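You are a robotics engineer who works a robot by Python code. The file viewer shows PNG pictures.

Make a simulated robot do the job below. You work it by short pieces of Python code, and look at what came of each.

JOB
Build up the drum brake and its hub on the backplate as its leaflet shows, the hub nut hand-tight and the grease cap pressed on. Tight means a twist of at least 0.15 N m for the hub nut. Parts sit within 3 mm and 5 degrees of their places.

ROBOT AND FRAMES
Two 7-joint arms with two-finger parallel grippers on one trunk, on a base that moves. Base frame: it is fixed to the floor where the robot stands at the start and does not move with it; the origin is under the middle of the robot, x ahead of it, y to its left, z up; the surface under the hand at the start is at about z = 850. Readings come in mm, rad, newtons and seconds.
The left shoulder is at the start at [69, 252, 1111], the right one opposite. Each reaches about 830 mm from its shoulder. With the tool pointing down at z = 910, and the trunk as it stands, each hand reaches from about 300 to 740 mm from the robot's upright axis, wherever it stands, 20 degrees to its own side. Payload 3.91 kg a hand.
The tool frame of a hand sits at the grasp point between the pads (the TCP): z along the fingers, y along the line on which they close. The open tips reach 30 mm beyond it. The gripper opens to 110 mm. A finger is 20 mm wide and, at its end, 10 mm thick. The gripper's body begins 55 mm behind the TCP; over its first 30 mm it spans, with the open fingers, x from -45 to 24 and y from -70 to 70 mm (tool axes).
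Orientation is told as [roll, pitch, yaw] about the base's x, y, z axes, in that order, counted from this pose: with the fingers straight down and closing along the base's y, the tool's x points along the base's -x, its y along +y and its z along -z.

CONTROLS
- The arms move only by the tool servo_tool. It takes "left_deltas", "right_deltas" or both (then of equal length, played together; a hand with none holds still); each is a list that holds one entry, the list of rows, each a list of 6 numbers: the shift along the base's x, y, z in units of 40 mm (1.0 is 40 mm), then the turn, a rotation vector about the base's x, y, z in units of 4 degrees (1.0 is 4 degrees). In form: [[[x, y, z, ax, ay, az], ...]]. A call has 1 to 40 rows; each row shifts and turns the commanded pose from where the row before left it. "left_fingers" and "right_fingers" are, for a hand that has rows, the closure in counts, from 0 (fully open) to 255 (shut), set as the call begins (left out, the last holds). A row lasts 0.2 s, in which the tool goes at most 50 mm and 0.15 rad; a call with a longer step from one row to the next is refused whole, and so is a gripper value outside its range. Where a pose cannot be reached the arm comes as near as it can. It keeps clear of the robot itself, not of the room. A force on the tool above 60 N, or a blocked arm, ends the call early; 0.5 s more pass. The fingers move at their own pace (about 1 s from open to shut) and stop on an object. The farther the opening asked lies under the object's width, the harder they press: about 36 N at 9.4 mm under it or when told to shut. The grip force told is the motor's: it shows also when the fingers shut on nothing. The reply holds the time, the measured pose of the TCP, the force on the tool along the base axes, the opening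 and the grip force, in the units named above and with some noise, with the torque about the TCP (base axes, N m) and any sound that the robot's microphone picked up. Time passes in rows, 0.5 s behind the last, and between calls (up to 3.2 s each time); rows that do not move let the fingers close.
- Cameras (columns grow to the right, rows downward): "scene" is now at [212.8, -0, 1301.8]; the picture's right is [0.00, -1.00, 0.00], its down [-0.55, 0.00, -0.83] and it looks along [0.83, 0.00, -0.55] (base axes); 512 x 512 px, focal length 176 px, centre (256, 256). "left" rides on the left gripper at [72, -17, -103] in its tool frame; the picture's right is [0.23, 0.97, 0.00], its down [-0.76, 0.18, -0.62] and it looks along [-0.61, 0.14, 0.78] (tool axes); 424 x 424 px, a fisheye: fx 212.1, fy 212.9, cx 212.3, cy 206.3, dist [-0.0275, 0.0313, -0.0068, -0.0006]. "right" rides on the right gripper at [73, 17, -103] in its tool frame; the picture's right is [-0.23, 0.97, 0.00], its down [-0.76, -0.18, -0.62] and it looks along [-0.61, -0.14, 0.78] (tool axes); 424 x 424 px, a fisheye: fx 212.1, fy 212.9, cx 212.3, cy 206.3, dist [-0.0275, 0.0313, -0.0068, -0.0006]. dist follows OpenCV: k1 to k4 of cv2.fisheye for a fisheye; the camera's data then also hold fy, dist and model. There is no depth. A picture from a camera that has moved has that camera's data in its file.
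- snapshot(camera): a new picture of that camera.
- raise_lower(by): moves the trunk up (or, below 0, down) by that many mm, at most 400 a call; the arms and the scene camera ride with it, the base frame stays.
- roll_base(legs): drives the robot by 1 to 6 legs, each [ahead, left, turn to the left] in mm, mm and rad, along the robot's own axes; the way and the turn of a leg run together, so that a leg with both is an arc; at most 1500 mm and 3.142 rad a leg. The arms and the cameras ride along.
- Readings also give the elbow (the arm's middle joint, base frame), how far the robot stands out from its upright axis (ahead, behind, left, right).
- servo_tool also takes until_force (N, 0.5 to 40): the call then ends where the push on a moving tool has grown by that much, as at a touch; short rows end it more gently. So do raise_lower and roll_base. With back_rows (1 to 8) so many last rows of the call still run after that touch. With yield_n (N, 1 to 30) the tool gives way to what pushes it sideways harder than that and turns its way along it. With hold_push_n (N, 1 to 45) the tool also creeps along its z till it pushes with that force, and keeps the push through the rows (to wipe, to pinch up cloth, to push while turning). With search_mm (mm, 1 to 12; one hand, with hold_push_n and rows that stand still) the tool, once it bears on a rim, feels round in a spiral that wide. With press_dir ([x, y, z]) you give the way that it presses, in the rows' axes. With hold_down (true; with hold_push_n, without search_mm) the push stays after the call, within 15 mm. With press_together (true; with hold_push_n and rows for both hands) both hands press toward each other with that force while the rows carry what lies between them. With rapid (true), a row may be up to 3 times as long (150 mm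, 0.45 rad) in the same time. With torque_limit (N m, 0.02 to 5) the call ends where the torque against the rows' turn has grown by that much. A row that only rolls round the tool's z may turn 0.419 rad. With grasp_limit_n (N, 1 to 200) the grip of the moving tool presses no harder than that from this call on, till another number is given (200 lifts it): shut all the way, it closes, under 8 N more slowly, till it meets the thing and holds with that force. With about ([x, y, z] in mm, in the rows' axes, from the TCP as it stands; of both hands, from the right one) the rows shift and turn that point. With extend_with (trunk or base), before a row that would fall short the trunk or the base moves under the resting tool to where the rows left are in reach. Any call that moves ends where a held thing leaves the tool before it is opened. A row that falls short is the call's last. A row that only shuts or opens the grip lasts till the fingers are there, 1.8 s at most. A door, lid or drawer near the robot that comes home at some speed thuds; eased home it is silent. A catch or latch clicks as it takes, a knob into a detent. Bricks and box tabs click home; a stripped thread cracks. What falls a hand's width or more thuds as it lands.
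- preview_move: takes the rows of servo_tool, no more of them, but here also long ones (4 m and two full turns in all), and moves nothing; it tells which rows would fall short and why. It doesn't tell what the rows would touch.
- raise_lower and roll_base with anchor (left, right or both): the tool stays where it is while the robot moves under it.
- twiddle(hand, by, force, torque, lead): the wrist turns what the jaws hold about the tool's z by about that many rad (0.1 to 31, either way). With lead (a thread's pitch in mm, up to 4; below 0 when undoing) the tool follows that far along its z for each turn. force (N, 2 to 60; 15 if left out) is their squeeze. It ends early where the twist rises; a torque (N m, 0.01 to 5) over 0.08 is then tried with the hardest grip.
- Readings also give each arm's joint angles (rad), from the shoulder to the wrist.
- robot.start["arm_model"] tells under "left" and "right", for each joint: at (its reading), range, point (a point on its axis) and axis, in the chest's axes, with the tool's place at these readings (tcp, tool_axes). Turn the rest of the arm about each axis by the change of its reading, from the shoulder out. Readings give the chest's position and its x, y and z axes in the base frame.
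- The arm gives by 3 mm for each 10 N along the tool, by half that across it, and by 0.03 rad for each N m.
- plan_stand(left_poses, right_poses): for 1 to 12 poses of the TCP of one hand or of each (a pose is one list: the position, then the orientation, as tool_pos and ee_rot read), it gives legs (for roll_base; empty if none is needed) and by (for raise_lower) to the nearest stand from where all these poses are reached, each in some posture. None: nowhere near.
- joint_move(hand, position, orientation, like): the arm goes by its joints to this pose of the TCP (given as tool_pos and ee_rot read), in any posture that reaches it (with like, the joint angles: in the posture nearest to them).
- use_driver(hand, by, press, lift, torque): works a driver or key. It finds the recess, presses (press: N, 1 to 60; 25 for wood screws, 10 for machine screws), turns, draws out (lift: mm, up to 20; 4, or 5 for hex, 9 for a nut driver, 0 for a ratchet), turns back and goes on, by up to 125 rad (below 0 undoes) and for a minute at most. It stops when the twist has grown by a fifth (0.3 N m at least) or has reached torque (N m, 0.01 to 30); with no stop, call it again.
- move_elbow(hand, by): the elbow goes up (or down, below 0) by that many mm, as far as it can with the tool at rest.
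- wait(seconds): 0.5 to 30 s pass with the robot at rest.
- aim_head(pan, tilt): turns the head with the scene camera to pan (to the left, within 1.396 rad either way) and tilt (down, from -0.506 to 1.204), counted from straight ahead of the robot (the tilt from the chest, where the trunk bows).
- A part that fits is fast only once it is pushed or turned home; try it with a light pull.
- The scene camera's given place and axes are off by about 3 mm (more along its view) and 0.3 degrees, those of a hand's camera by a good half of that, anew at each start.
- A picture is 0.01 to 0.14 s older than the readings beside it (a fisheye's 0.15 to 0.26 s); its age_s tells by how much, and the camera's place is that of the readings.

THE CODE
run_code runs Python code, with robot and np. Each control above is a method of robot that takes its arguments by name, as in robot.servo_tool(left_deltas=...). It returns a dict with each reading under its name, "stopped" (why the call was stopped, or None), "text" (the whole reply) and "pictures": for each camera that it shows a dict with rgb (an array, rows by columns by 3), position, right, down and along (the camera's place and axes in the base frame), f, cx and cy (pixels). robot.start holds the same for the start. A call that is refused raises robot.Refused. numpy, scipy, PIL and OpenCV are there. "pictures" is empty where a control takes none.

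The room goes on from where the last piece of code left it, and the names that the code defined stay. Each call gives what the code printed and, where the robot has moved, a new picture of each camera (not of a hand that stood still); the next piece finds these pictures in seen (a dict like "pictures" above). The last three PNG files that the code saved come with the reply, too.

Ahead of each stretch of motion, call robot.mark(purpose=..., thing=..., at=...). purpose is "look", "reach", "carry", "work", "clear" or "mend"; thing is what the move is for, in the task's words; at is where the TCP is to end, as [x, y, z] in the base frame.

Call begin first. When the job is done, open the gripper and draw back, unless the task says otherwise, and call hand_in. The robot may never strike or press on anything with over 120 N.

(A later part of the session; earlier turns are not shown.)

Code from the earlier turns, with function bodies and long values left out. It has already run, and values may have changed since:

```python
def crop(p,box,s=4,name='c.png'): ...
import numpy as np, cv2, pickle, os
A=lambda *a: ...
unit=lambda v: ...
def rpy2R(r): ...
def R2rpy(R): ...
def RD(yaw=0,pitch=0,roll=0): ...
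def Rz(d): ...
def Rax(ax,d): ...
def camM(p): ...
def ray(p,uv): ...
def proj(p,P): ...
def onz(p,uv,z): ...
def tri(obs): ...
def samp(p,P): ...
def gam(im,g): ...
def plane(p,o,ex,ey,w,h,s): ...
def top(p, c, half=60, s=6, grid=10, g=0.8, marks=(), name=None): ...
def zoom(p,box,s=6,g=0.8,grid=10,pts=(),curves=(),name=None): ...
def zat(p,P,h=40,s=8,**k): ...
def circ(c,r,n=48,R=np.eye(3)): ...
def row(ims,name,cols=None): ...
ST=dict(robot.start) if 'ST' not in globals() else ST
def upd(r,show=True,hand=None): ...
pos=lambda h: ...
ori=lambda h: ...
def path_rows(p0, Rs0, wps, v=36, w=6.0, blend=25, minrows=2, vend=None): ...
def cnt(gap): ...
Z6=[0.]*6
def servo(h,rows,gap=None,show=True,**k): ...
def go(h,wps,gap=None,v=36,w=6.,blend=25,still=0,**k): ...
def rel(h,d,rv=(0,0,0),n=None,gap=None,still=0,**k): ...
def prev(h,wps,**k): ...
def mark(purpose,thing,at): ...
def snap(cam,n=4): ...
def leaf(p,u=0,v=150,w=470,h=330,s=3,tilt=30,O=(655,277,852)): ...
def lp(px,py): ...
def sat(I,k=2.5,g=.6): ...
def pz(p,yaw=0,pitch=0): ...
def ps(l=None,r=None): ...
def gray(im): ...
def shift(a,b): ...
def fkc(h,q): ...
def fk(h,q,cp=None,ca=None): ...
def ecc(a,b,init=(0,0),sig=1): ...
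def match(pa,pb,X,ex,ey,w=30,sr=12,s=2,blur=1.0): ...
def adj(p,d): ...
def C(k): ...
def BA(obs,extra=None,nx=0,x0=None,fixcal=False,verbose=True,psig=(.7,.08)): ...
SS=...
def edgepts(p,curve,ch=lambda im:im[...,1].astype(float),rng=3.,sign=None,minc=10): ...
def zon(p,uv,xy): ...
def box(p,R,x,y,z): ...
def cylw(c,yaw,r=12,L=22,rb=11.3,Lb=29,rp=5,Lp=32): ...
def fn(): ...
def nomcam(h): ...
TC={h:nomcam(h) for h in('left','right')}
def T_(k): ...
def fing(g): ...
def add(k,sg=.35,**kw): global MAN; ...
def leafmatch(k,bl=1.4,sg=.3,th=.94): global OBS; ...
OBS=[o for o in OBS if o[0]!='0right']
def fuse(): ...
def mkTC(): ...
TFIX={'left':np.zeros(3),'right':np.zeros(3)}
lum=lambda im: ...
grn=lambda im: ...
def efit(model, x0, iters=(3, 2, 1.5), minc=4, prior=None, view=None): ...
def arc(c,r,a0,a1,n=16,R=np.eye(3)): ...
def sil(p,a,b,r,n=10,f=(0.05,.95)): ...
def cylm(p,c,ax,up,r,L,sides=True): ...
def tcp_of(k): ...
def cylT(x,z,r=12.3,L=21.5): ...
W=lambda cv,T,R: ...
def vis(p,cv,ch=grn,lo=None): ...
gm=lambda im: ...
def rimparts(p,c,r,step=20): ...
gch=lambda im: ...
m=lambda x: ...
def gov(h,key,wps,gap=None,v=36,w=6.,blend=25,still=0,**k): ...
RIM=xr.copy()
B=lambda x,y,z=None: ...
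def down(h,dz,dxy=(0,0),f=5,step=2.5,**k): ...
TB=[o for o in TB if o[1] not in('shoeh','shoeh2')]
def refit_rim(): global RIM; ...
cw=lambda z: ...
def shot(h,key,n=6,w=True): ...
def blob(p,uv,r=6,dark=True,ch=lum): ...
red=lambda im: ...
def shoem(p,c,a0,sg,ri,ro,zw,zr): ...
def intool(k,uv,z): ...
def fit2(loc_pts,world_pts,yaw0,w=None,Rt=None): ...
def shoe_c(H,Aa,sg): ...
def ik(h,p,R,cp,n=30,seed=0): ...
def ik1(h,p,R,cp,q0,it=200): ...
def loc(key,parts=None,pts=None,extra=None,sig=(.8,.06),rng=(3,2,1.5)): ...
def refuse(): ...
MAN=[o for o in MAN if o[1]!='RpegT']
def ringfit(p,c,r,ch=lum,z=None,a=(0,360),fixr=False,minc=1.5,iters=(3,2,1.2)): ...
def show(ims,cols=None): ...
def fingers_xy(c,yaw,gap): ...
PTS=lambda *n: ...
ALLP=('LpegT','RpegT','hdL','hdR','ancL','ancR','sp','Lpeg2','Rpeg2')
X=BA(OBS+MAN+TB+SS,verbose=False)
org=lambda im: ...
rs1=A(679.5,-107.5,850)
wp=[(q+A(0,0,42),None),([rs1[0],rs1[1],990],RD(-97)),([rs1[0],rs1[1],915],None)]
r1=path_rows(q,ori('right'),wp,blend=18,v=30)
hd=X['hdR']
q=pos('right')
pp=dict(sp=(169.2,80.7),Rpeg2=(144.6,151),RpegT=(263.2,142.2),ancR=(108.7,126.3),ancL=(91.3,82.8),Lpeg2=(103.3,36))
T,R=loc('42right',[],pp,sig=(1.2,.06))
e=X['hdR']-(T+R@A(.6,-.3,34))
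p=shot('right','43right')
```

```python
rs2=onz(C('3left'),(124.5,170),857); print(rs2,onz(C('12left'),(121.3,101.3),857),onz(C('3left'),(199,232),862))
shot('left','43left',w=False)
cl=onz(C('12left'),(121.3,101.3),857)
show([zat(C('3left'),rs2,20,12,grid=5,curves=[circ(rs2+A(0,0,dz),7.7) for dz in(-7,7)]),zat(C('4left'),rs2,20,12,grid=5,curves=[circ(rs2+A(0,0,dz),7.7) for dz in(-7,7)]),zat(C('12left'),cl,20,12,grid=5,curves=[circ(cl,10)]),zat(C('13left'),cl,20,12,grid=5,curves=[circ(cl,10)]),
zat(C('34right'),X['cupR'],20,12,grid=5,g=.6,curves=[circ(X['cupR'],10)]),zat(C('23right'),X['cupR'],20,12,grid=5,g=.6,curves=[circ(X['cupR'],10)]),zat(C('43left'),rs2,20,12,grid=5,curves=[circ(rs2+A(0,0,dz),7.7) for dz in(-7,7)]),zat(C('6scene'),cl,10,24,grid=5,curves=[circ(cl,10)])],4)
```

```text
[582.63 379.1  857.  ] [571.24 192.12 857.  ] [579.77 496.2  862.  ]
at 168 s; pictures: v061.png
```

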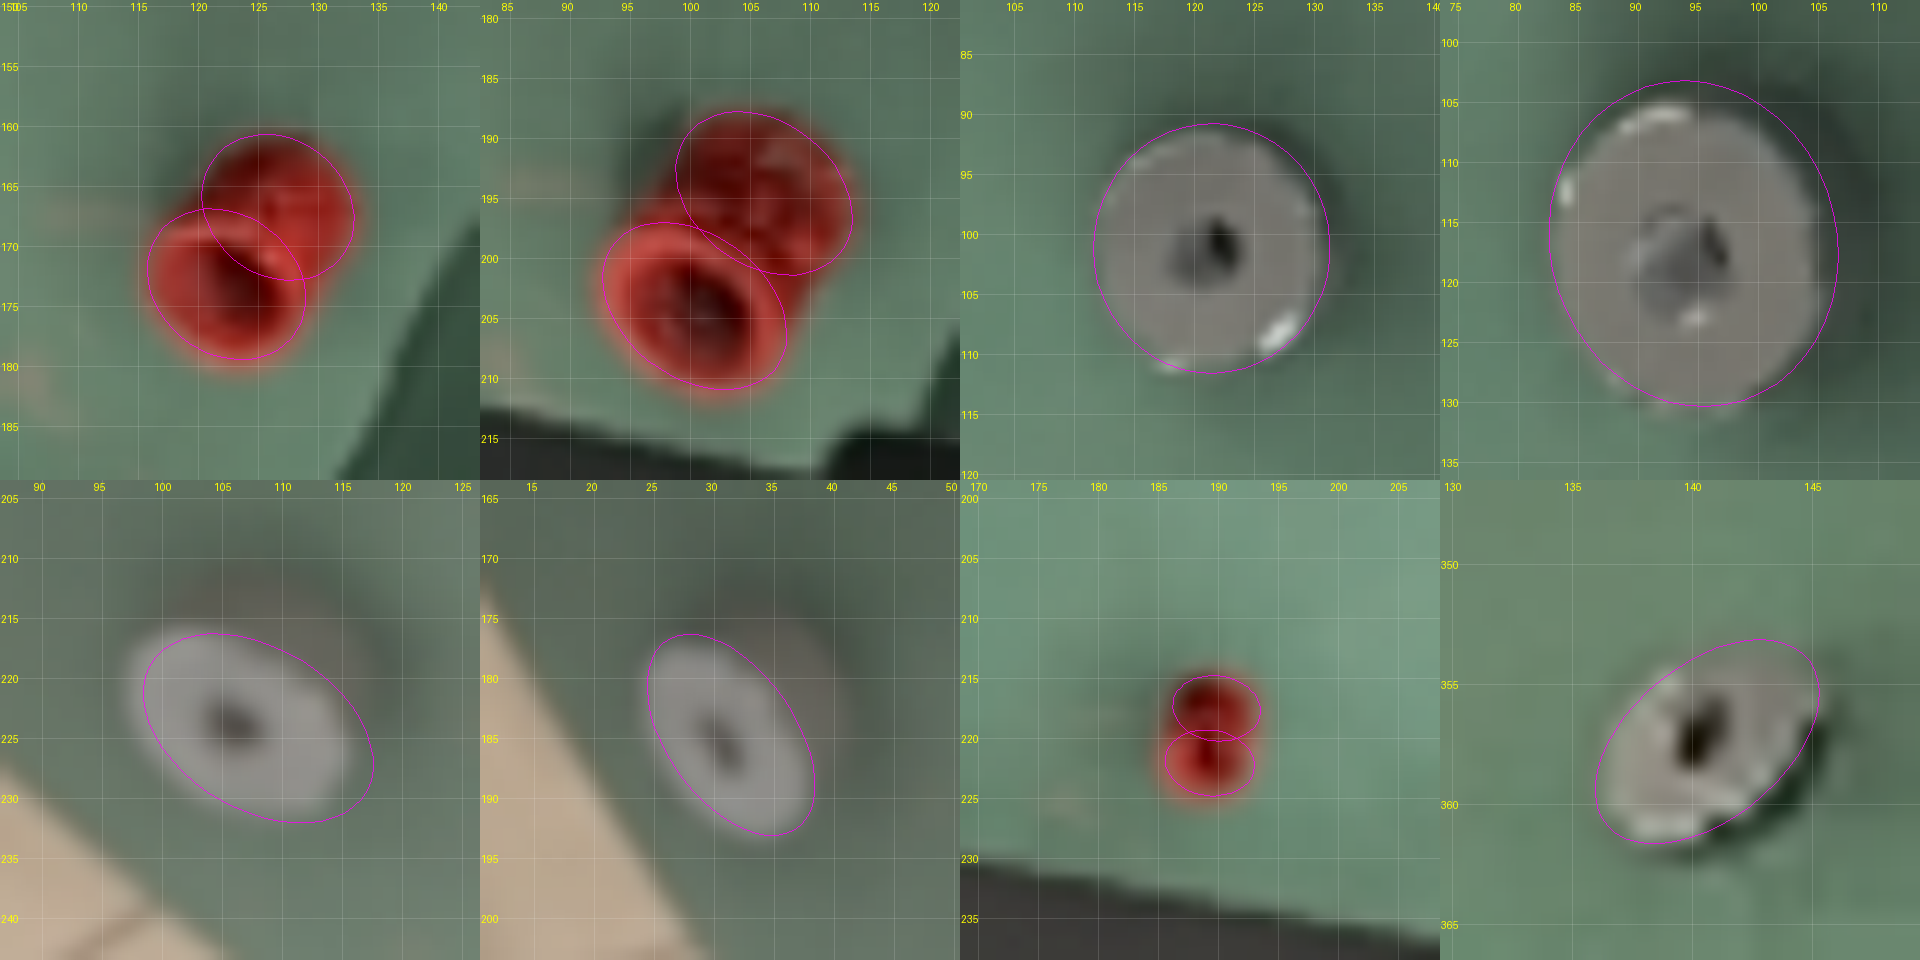

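```python
def both(rl,rr,gl=None,gr=None,**k):
    n=max(len(rl),len(rr)); rl=rl+[Z6]*(n-len(rl)); rr=rr+[Z6]*(n-len(rr))
    if gl is not None: k['left_fingers']=cnt(gl)
    if gr is not None: k['right_fingers']=cnt(gr)
    return upd(robot.servo_tool(left_deltas=[rl],right_deltas=[rr],**k))
cr=A(353.3,-434.3,857.5); rs2=A(582.8,379.3,850)
q=pos('right')
wr=[(q+A(0,0,45),None),([cr[0]+25,cr[1]+20,965],RD(-97)),([cr[0],cr[1],912],None)]
wl=[([rs2[0]-25,rs2[1]-10,975],RD(83)),([rs2[0],rs2[1],915],None)]
a=prev('right',wr+[([cr[0],cr[1],881],None)]); b=prev('left',wl+[([rs2[0],rs2[1],883],None)])
if 'every row' in a['text'] and 'every row' in b['text']:
    mark('reach','hold-down spring',[rs2[0],rs2[1],915])
    both(path_rows(pos('left'),ori('left'),wl,v=26),path_rows(q,ori('right'),wr,blend=18),gl=32)
    p=shot('left','44left'); shot('right','44right',w=False); shot('scene','44scene',w=False)
    show([zat(p,rs2+A(0,0,8),25,12,g=.8,curves=[circ(rs2,7.7),circ(rs2+A(0,0,14),7.7)],grid=5),zat(C('44right'),cr,25,12,g=.7,curves=[circ(cr,9.3),circ(cr-A(0,0,7.5),9.3)],grid=5),zoom(C('44scene'),(250,290,360,400),6)])
```

```text
every row is in reach
every row is in reach
left pos [582.3 379.  915.7] rpy [ 0.   -0.11 83.02] F [0.7 0.  0.4] T [ 0.01 -0.02 -0.01] gap 31.4 gf 0.0
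right pos [ 353.5 -434.7  911.3] rpy [  0.17   0.17 -97.29] F [0.4 0.6 0.2] T [-0.01  0.01 -0.03] gap 21.0 gf 0.1
   t=171.2 stopped: None ["left joints allow a turn about the tool's z of: [1.92, -4.014]", "right joints allow a turn about the tool's z of: [3.84, -1.92]"]
at 172 s; pictures: scene, right, left, v062.png
```

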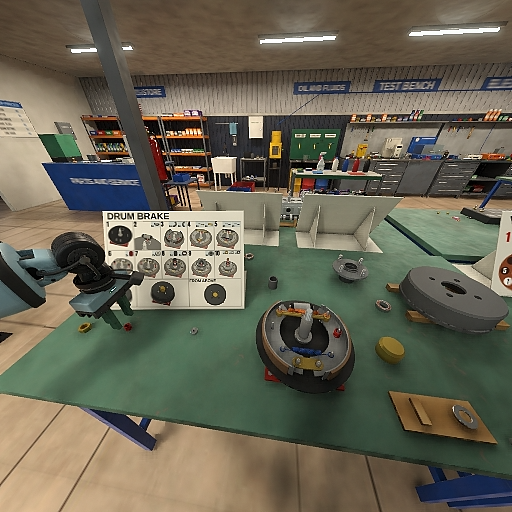

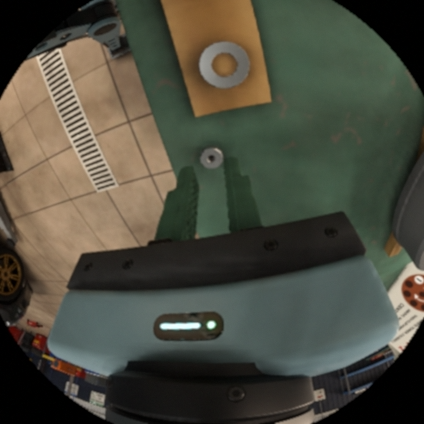

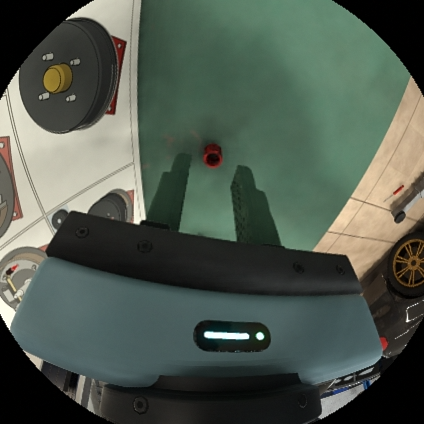

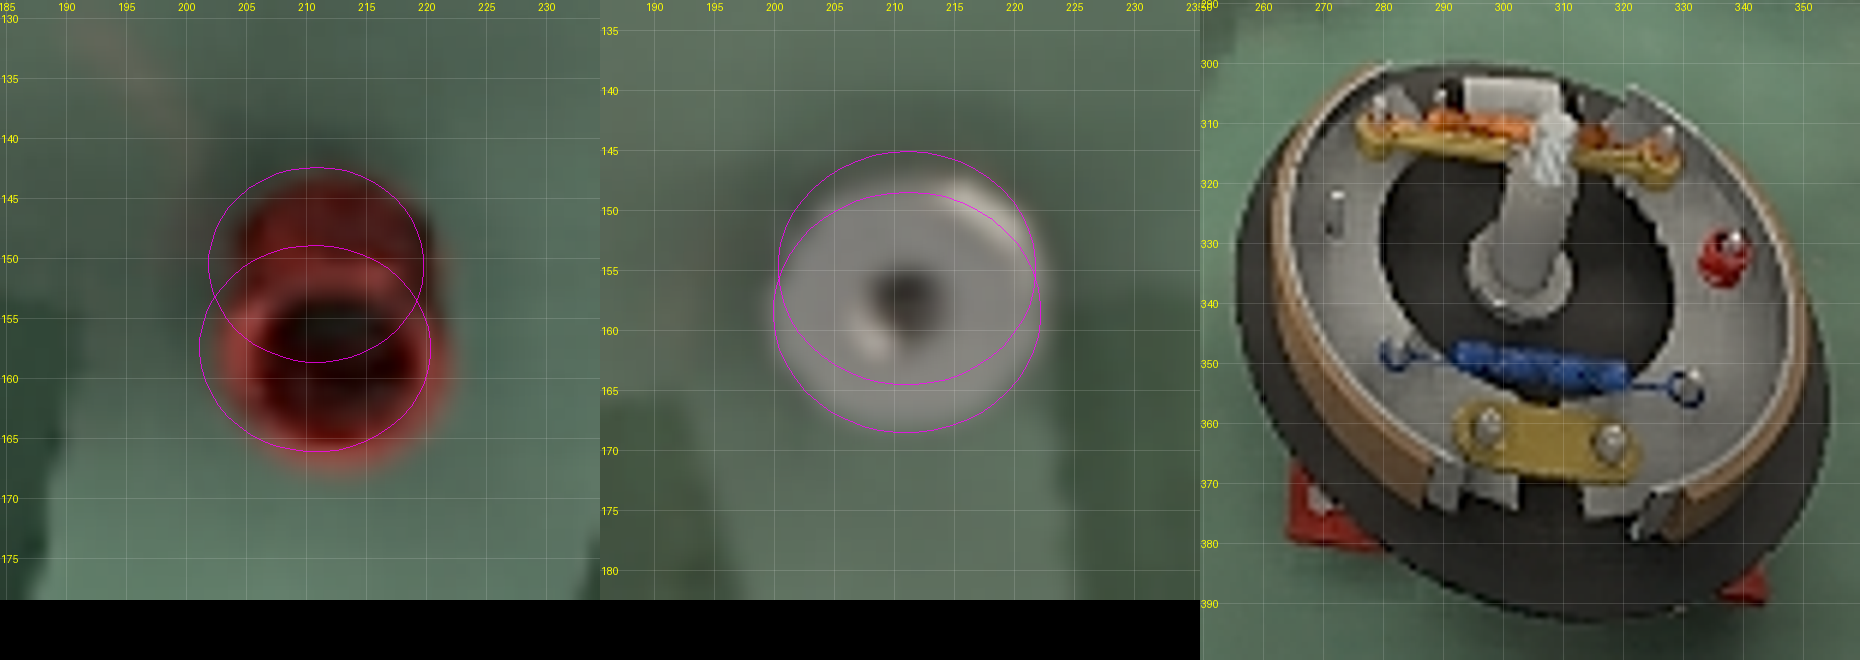

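```python
c=onz(C('44left'),(212.5,158.6),864.3); print(c)
gov('left','44left',[([c[0],c[1],883.5],RD(83))],v=14)
rel('left',[0,0,0],n=1,gap=0)
assert 11<ST['left_finger_gap']<17
hd=X['hdL']
mark('carry','hold-down spring',[hd[0],hd[1],979])
q=pos('left')
go('left',[(q+A(-8,-15,100),None),([hd[0]+3,hd[1]+40,998],None),([hd[0],hd[1],979],RD(83))],blend=28)
p=shot('left','45left'); shot('scene','45scene',w=False)
show([zat(T_('45left'),[0,0,26],25,12,g=.7,curves=[circ([0,0,33.5],7.7),circ([0,0,18.5],7.7)],grid=5),zoom(p,(120,10,360,210),5,g=.7,pts=PTS(*ALLP),curves=[circ(RIM[:3],RIM[3],90)])])
```

```text
[581.34 379.79 864.3 ]
left pos [582.7 380.  881.5] rpy [ 0.   -0.11 83.14] F [ 0.  -0.1 -0.4] T [ 0.02 -0.01  0.  ] gap 31.4 gf 0.1
   t=173.1 stopped: None ["left joints allow a turn about the tool's z of: [1.92, -4.014]"]
left pos [582.7 380.1 881.4] rpy [-0.06  0.17 83.08] F [ 0.4  0.2 -0.7] T [ 0.   -0.01  0.02] gap 14.3 gf 35.8
   t=173.7 stopped: None ["left joints allow a turn about the tool's z of: [1.92, -4.014]"]
left pos [537.1 -18.  980.7] rpy [-0.06  0.17 83.08] F [-0.5 -0.4 -0.9] T [0.05 0.02 0.03] gap 14.3 gf 36.2
   t=177.4 stopped: None ["left joints allow a turn about the tool's z of: [2.618, -3.316]"]
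at 178 s; pictures: scene, left, v063.png
```

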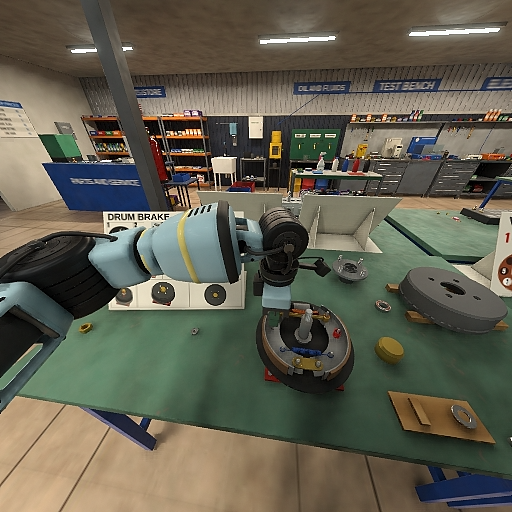

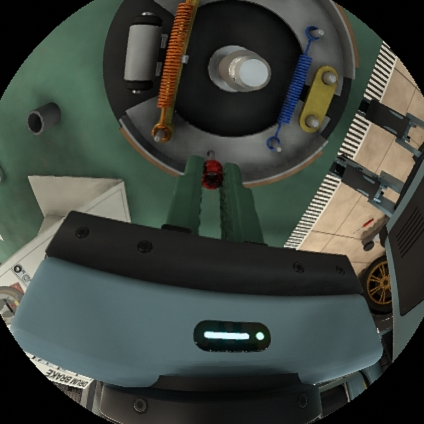

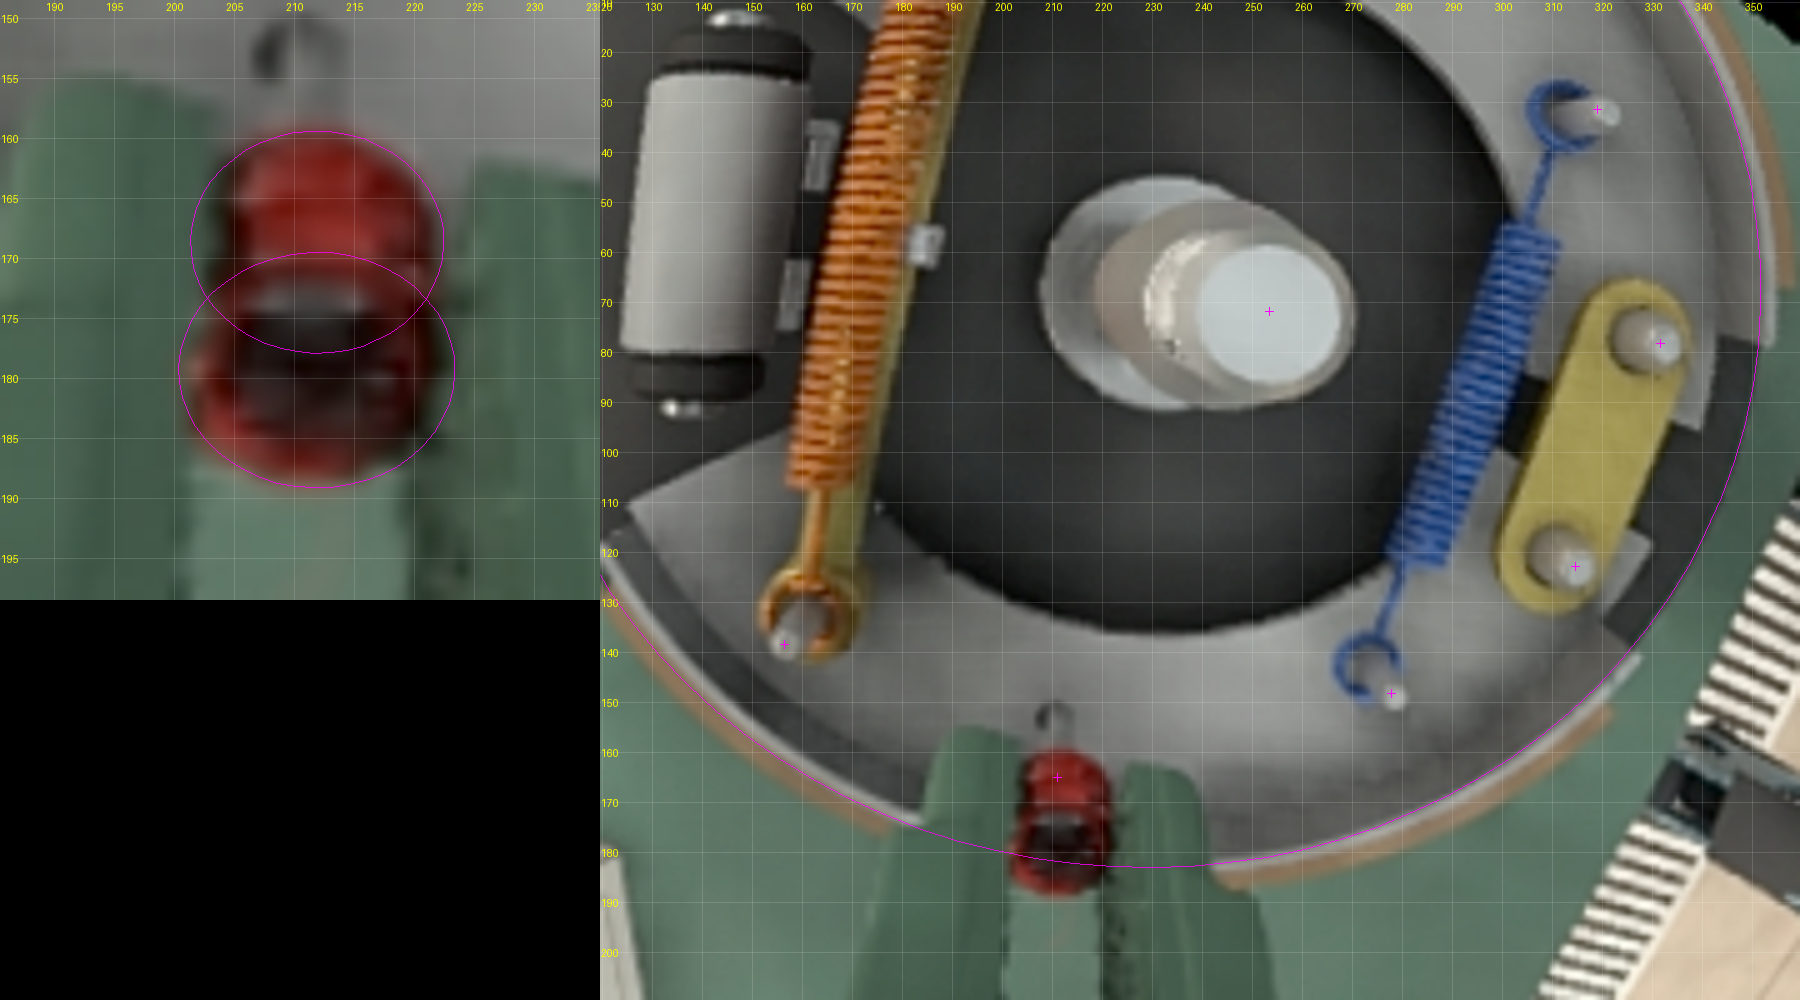

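```python
pp=dict(sp=(253.2,72.2),Lpeg2=(278.2,148.8),LpegT=(156.2,138.4),ancL=(314.7,123),ancR=(332.2,78.3),Rpeg2=(320.8,32.2))
add('45left',.35,**pp)
X=BA(OBS+MAN+TB+SS,verbose=False); mkTC(); refit_rim(); print(TC['left']['position'],TC['right']['position'],X['sp'],X['hdL'],X['hdR'])
T,R=tcp_of('45left'); cin=intool('45left',(211.8,179),19); print(T,cin)
e=X['hdL']-(T+R@A(cin[0],cin[1],33)); print(e); assert np.linalg.norm(e[:2])<3
hd=X['hdL']
mark('carry','hold-down spring',[hd[0],hd[1],950])
down('left',35,e[:2],f=3,step=2.5)
if abs(pos('left')[2]-949.5)<3.5:
    mark('clear','hold-down spring',[hd[0],hd[1],1000])
    rel('left',[0,0,0],n=2,gap=21)
p=shot('left','46left'); shot('scene','46scene',w=False)
show([zat(T_('46left'),[0,0,26],35,10,g=.7,grid=5)])
```

```text
fit [527.66 -90.11 898.73 113.88] rms 0.17 n [8, 8, 8, 8, 8, 8, 8, 8, 8, 8, 8, 8, 8, 8, 8, 8, 8, 8, 8, 8, 8, 8, 8, 7, 8, 8, 8, 8, 8, 8, 8, 8, 8, 8, 8, 8, 8, 8, 8, 8, 8, 8, 8, 8, 8, 8]
[  72.42  -16.75 -102.71] [  74.95   18.64 -106.62] [527.71 -90.28 993.36] [537.28 -17.16 940.55] [ 519.15 -163.52  940.61]
[536.61 -17.56 980.47] [ 0.24 -0.15 19.  ]
[ 0.55  0.77 -6.92]
left pos [536.6 -16.9 949.6] rpy [-0.06  0.17 83.08] F [0.  0.9 0.3] T [-0.06 -0.04 -0.03] gap 14.3 gf 35.4
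   t=181.3 stopped: stopped in row 14 (left hand): the force on the tool changed by as much as was asked; the commanded pose now lies on the row's line, as far along as the tool got ["left joints allow a turn about the tool's z of: [2.618, -3.142]", "stopped in row 14 (left hand): the force on the tool changed by as much as was asked; the commanded pose now lies on the row's line, as far along as the tool got"]
left pos [536.6 -16.9 949.6] rpy [-0.06  0.17 83.08] F [-0.5  0.2  1.3] T [0.   0.01 0.02] gap 21.2 gf 0.0
   t=182.0 stopped: None ["left joints allow a turn about the tool's z of: [2.618, -3.142]"]
at 183 s; pictures: scene, left, v064.png
```

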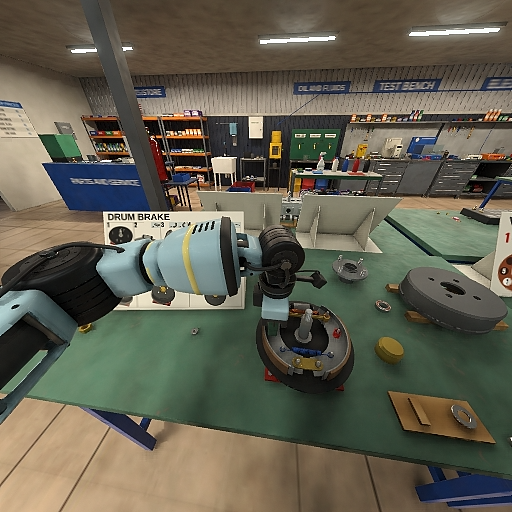

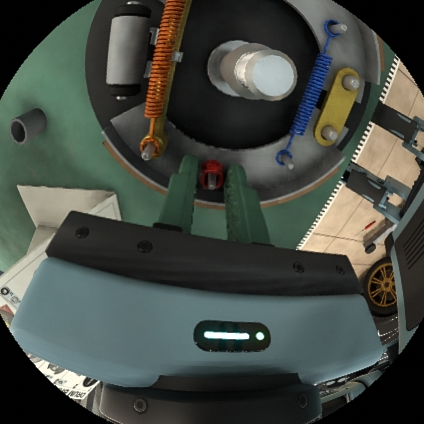

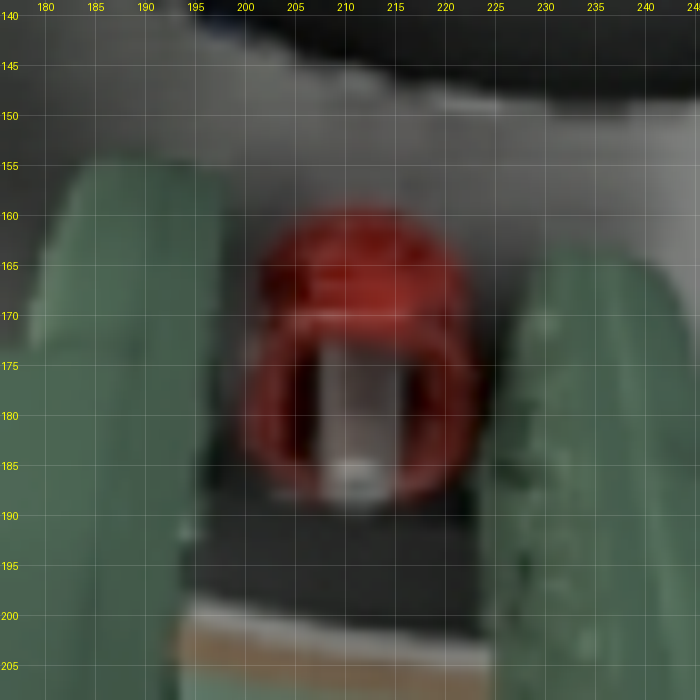

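```python
c=onz(C('44right'),(211,158.3),857.5); print(c)
T,R=tcp_of('44right'); q=pos('left'); cl=A(571.2,192.1,857.5)
mark('reach','hold-down cup',[c[0],c[1],881.6])
rl=path_rows(q,ori('left'),[(q+A(0,0,42),None),([cl[0]-3,cl[1]-25,975],RD(83)),([cl[0],cl[1],912],None)],blend=18,v=30)
rr=[Z6]*2+path_rows(T,R,[([c[0],c[1],881.6],RD(-97))],v=12)
both(rl[:3],rr[:3],gr=32); both(rl[3:],rr[3:],gl=32)
rel('right',[0,0,0],n=1,gap=0)
p=shot('right','47right'); shot('left','47left',w=False)
show([zat(T_('47right'),[0,0,26],25,12,g=.7,curves=[circ([0,0,24],9.3),circ([0,0,24],3.2)],grid=5),zat(C('47left'),cl,25,12,g=.8,curves=[circ(cl,9.3),circ(cl-A(0,0,7.5),9.3)],grid=5)])
```

```text
[ 353.34 -433.96  857.5 ]
left pos [540.9   0.2 990.5] rpy [-0.17  0.17 83.08] F [-0.5  0.8  0.4] T [ 0.03 -0.01  0.02] gap 21.2 gf 0.0
right pos [ 353.7 -434.9  908.8] rpy [  0.17   0.17 -97.29] F [0.4 0.5 0.2] T [-0.01 -0.02  0.03] gap 32.2 gf 0.1
   t=183.6 stopped: None ["left joints allow a turn about the tool's z of: [2.618, -3.316]", "right joints allow a turn about the tool's z of: [3.84, -1.92]"]
left pos [573.  192.9 913.1] rpy [ 0.06 -0.34 83.02] F [0.5 0.6 0. ] T [ 0.   -0.02  0.  ] gap 32.0 gf 0.1
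right pos [ 353.4 -434.1  882. ] rpy [  0.17   0.17 -97.29] F [-0.4 -0.3  1. ] T [-0.03 -0.01 -0.01] gap 32.2 gf 0.0
   t=185.7 stopped: None ["left joints allow a turn about the tool's z of: [2.443, -3.491]", "right joints allow a turn about the tool's z of: [3.84, -1.92]"]
right pos [ 353.5 -434.1  882. ] rpy [  0.17   0.23 -96.77] F [ 0.1 -0.5  0.4] T [-0.01  0.01 -0.02] gap 17.7 gf 36.0
   t=186.3 stopped: None ["right joints allow a turn about the tool's z of: [3.84, -1.92]"]
at 187 s; pictures: scene, right, left, v065.png
```

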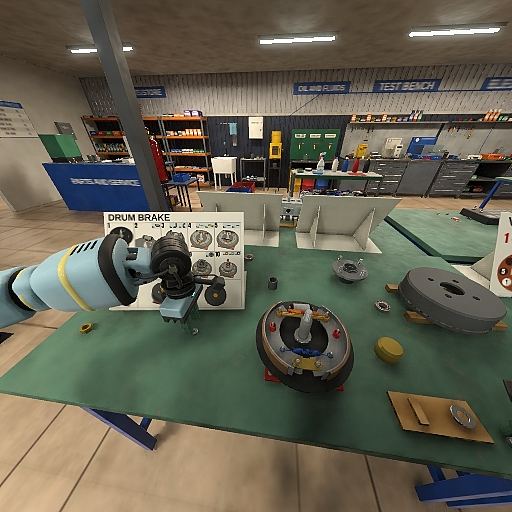

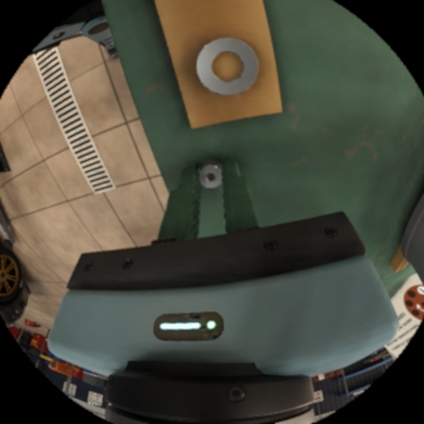

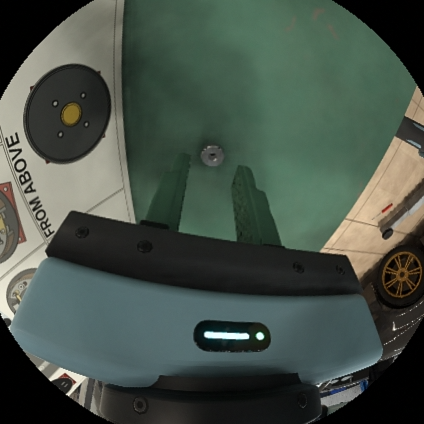

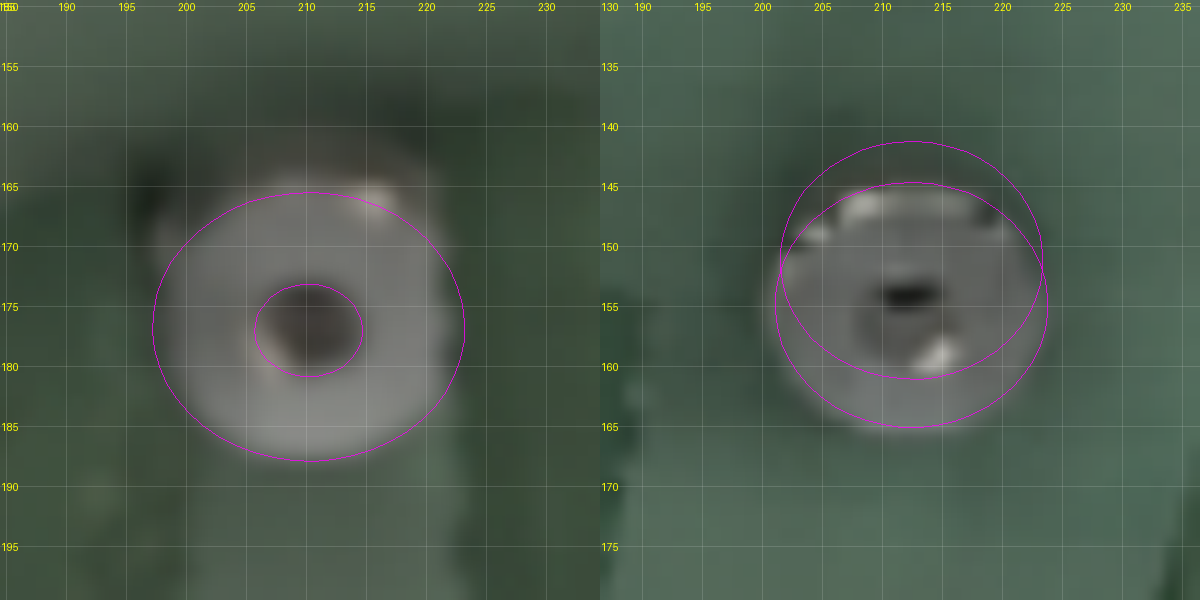

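```python
c=onz(C('47left'),(212,155.7),857.5); print(c)
T,R=tcp_of('47left'); q=pos('right'); hd=X['hdR']
mark('carry','hold-down cup',[hd[0],hd[1],976])
rr=path_rows(q,ori('right'),[(q+A(8,10,95),None),([hd[0]-20,hd[1]-35,995],None),([hd[0],hd[1],976],RD(-97))],blend=28)
rl=path_rows(T,R,[([c[0],c[1],881.6],RD(83))],v=10)
both(rl,rr)
rel('left',[0,0,0],n=1,gap=0)
p=shot('right','48right'); shot('left','48left',w=False)
show([zat(T_('48left'),[0,0,26],25,10,g=.8,curves=[circ([0,0,24],9.3),circ([0,0,24],3.2)],grid=5),zoom(p,(80,20,300,220),6,g=.7,pts=PTS(*ALLP))])
```

```text
[571.52 192.66 857.5 ]
left pos [572.5 192.6 880.8] rpy [-0.11  0.11 82.39] F [0.4 0.5 0.2] T [-0.01  0.01  0.02] gap 32.0 gf 0.1
right pos [ 519.9 -162.6  975.4] rpy [ -0.4    0.06 -97.46] F [ 0.1  0.  -0.4] T [ 0.    0.01 -0.04] gap 17.6 gf 36.2
   t=190.0 stopped: None ["left joints allow a turn about the tool's z of: [2.443, -3.491]", "right joints allow a turn about the tool's z of: [3.142, -2.793]"]
left pos [572.5 192.5 880.7] rpy [-0.11  0.11 82.39] F [-0.4  0.4  1. ] T [-0.01  0.    0.01] gap 17.6 gf 36.0
   t=190.8 stopped: None ["left joints allow a turn about the tool's z of: [2.443, -3.491]"]
at 191 s; pictures: scene, right, left, v066.png
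```

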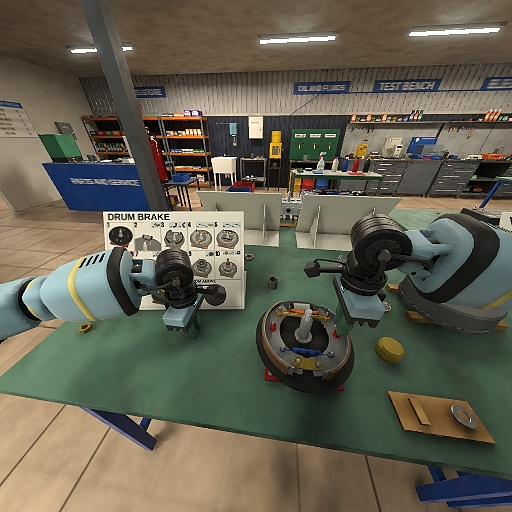

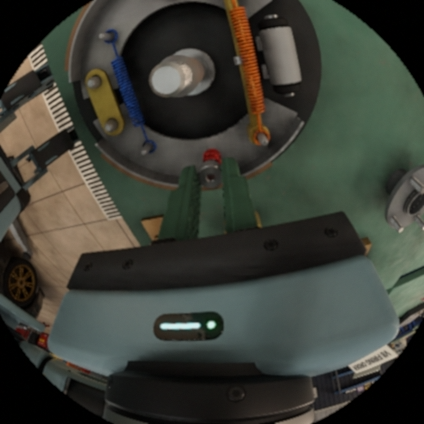

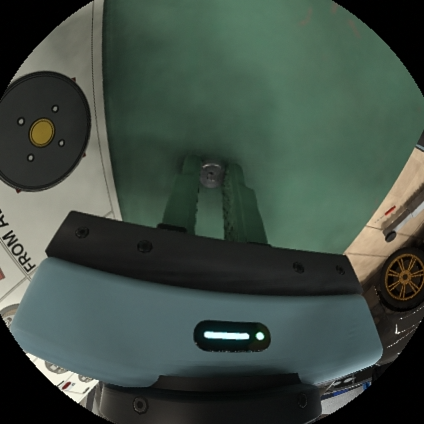

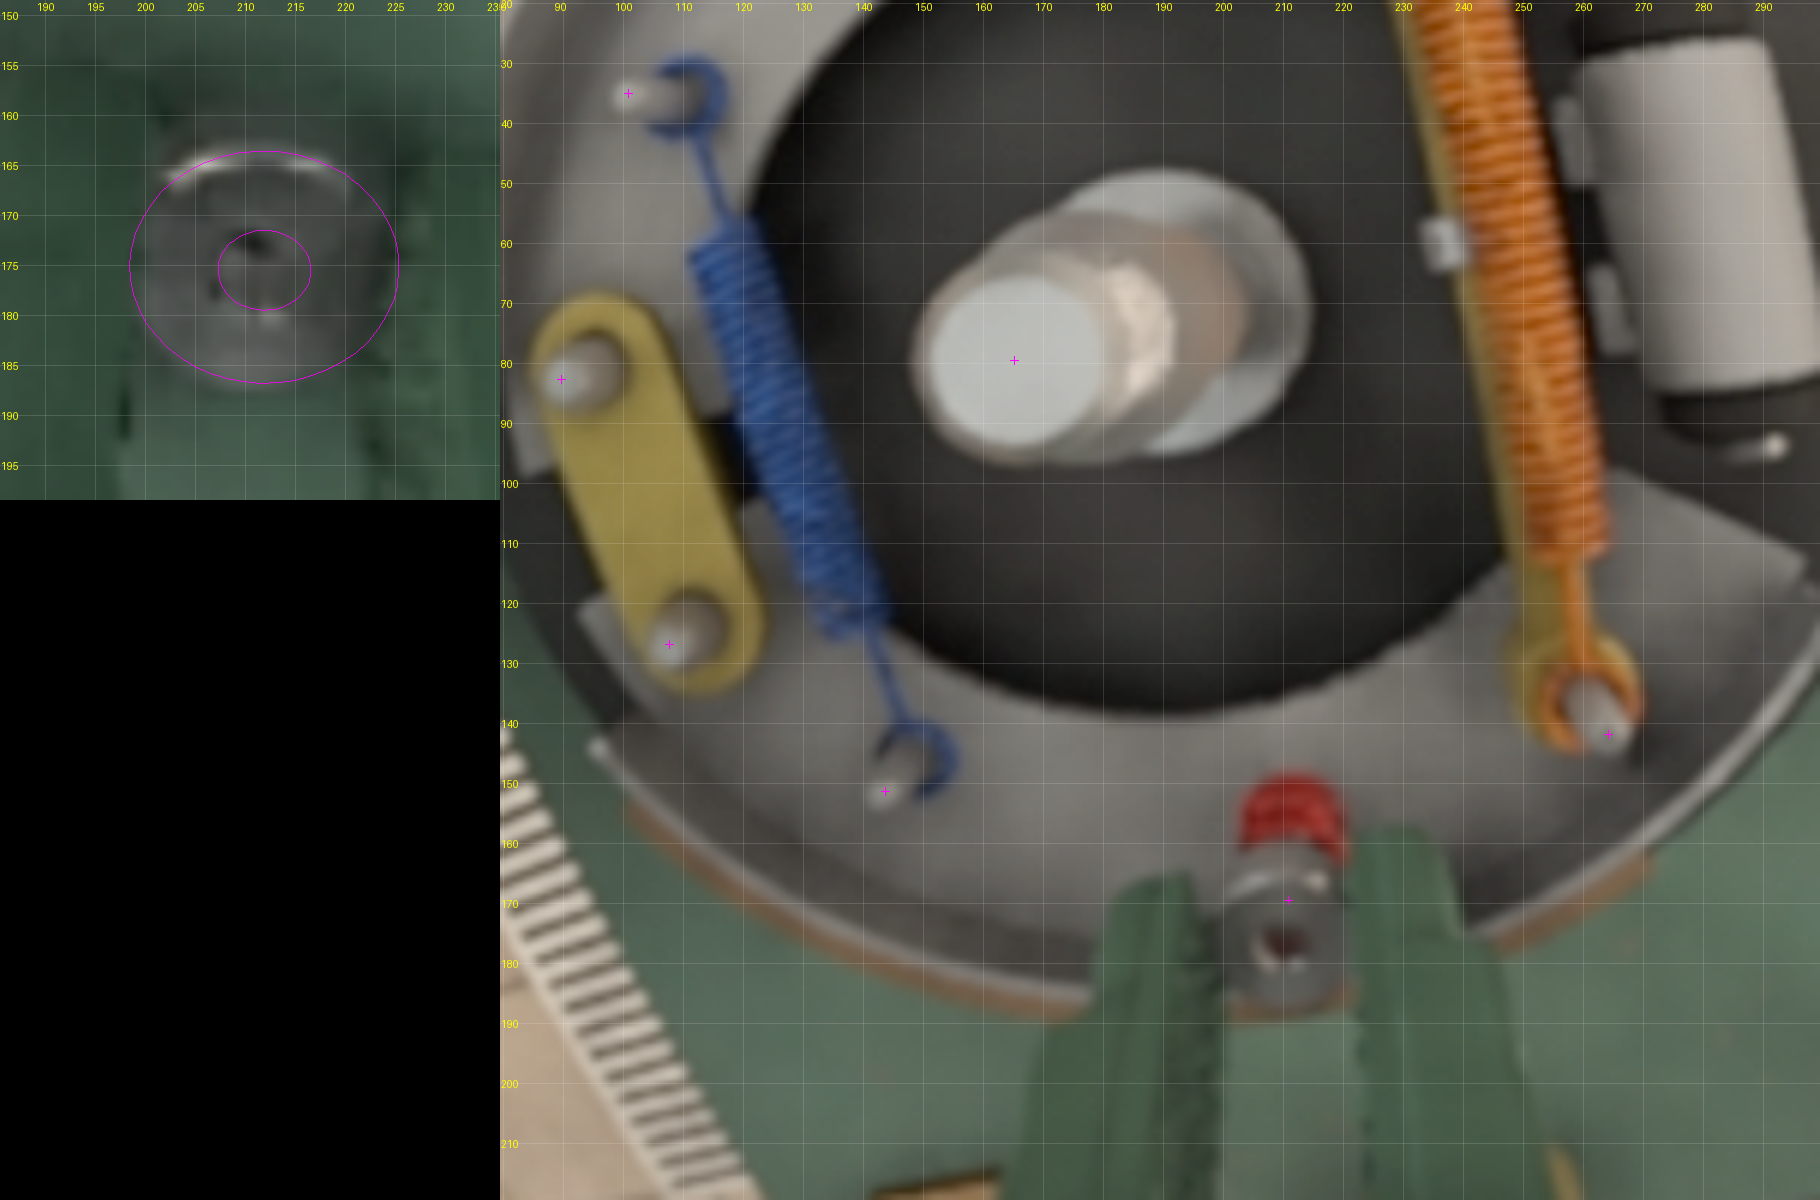

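```python
pp=dict(sp=(165.5,79.6),Rpeg2=(143.5,151.7),RpegT=(264,141.8),ancR=(107.6,127.2),ancL=(89.8,82.9),Lpeg2=(101,35.6))
T,R=loc('48right',[],pp,sig=(1.2,.06)); add('48right',.4,**pp)
cin=intool('48right',(209.9,176.7),24); print(cin)
e=X['hdR']-(T+R@A(cin[0],cin[1],31.8)); print(e); assert np.linalg.norm(e[:2])<3
mark('carry','hold-down cup',[X['hdR'][0],X['hdR'][1],963])
down('right',18,e[:2],f=4,step=1.5)
p=shot('right','49right')
show([zat(T_('49right'),[0,0,26],30,12,g=.7,grid=5)])
```

```text
48right d [ 0.04  0.08 -0.24  0.02  0.01  0.02] parts [] pt res [-0.21  0.16  0.23 -0.16  0.05  0.16  0.13 -0.11 -0.02 -0.   -0.04 -0.26] rms 0.38
   tcp [ 519.04 -163.43  975.81] rpy [ -0.34   0.09 -97.39] reading [ 519.7 -163.   975.7]
[ 0.36 -0.15 24.  ]
[ 0.39 -0.54 -3.4 ]
right pos [ 518.6 -163.1  966.1] rpy [ -0.11  -0.06 -97.23] F [-3.   0.9  0.2] T [ 0.01 -0.07 -0.01] gap 17.6 gf 36.0
   t=193.7 stopped: stopped in row 9 (right hand): the force on the tool changed by as much as was asked; the commanded pose now lies on the row's line, as far along as the tool got ["right joints allow a turn about the tool's z of: [3.142, -2.793]", 'heard: snap', "stopped in row 9 (right hand): the force on the tool changed by as much as was asked; the commanded pose now lies on the row's line, as far along as the tool got"]
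at 194 s; pictures: scene, right, v067.png
```

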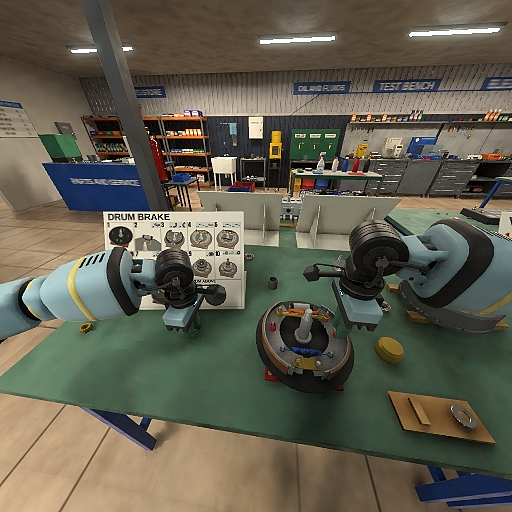

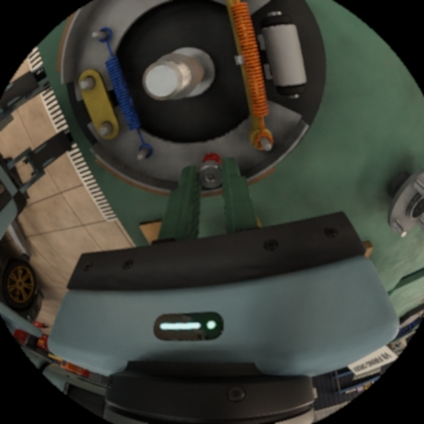

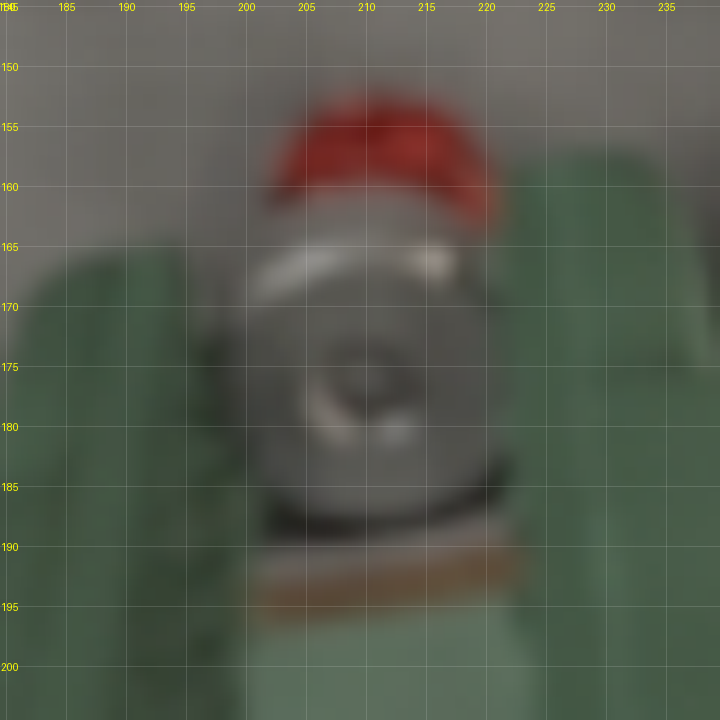

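```python
def autopts(key,ref,names,w=5):
    # find the points of picture ref in a picture from nearly the same place
    out={}; a=C(ref); b=C(key); Ga,Gb=gray(a['rgb']),gray(b['rgb'])
    for n in names:
        Xn=X[n]; cc,uv=match(a,b,Xn,[0,-1,0],[-1,0,0],2*w,4,4,.4)
        if cc>.85: out[n]=uv
    return out
pp=autopts('49right','48right',['Rpeg2','RpegT','ancR','ancL','Lpeg2']); pp.update({k:v for k,v in autopts('49right','48right',['sp'],8).items()}); print(pp)
T,R=loc('49right',[],pp,sig=(1.2,.06)); print('cup bottom',T+R@A(cin[0],cin[1],31.8))
shot('scene','49scene',w=False); loc('49scene',[140,160,180,200,220,100,120])
hd=X['hdR']; h2=X['hdL']
show([zat(C('49scene'),hd,14,24,g=.7,grid=5,curves=[circ([hd[0],hd[1],z],7.7) for z in(917,931)]),zat(C('49scene'),h2,14,24,g=.7,grid=5,curves=[circ([h2[0],h2[1],z],7.7) for z in(917,931)])])
```

```text
{'Rpeg2': array([139.88, 156.27]), 'RpegT': array([267.  , 147.15]), 'ancR': array([102.69, 129.96]), 'ancL': array([82.89, 84.38]), 'Lpeg2': array([94.29, 34.03]), 'sp': array([160.58,  80.82])}
49right d [ 1.17 -0.22 -0.45  0.02 -0.01 -0.  ] parts [] pt res [ 0.11 -0.04 -0.   -0.35 -0.51  0.64  0.1  -0.19 -0.01 -0.25  0.05  0.23] rms 0.71
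   tcp [ 518.94 -163.66  966.42] rpy [ -0.08  -0.03 -97.27] reading [ 518.6 -163.1  966.1]
cup bottom [ 518.79 -163.3   934.62]
49scene d [ 0.03 -0.61 -0.06  0.01  0.   -0.01] parts [140, 160, 180, 200, 220, 100, 120] pt res  rms 0.53
at 194 s; pictures: v068.png
```

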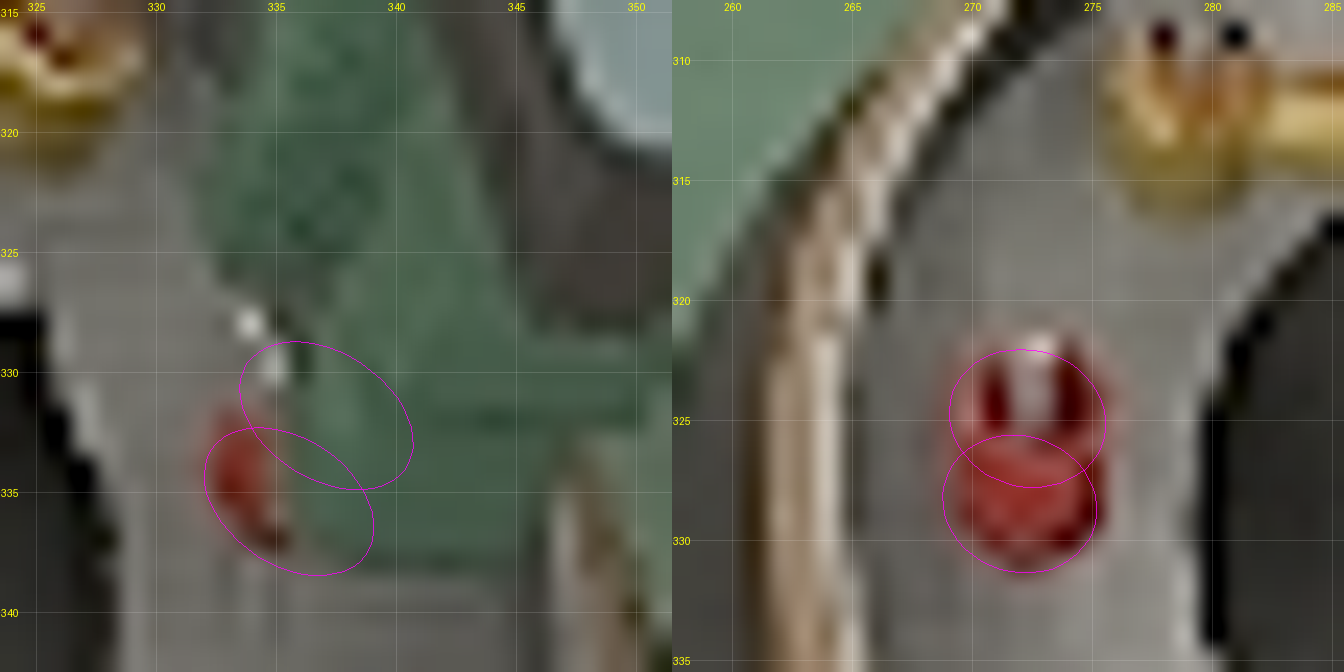

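```python
mark('work','hold-down cup',[X['hdR'][0],X['hdR'][1],964])
r=down('right',7,(-.3,0),f=10,step=1.2)
p=shot('right','50right')
pp=autopts('50right','49right',['Rpeg2','RpegT','ancR','ancL','Lpeg2']); pp.update(autopts('50right','49right',['sp'],8))
T,R=loc('50right',[],pp,sig=(1.2,.06))
show([zat(T_('50right'),[0,0,26],30,12,g=.7,grid=5)])
```

```text
right pos [ 518.6 -163.1  966.1] rpy [ -0.11  -0.06 -97.23] F [-2.9 -0.1  0.3] T [-0.03 -0.02 -0.02] gap 17.6 gf 36.6
   t=195.8 stopped: stopped in row 5 (right hand): the force on the tool changed by as much as was asked; the commanded pose now lies on the row's line, as far along as the tool got ["right joints allow a turn about the tool's z of: [3.142, -2.793]", "stopped in row 5 (right hand): the force on the tool changed by as much as was asked; the commanded pose now lies on the row's line, as far along as the tool got"]
50right d [ 1.22 -0.22 -0.49 -0.   -0.   -0.  ] parts [] pt res [-0.15  0.19 -0.   -0.06  0.17  0.01 -0.1  -0.01  0.03 -0.01  0.04 -0.05] rms 0.34
   tcp [ 518.97 -163.67  966.5 ] rpy [ -0.09  -0.06 -97.26] reading [ 518.6 -163.1  966.1]
at 196 s; pictures: scene, v069.png
```

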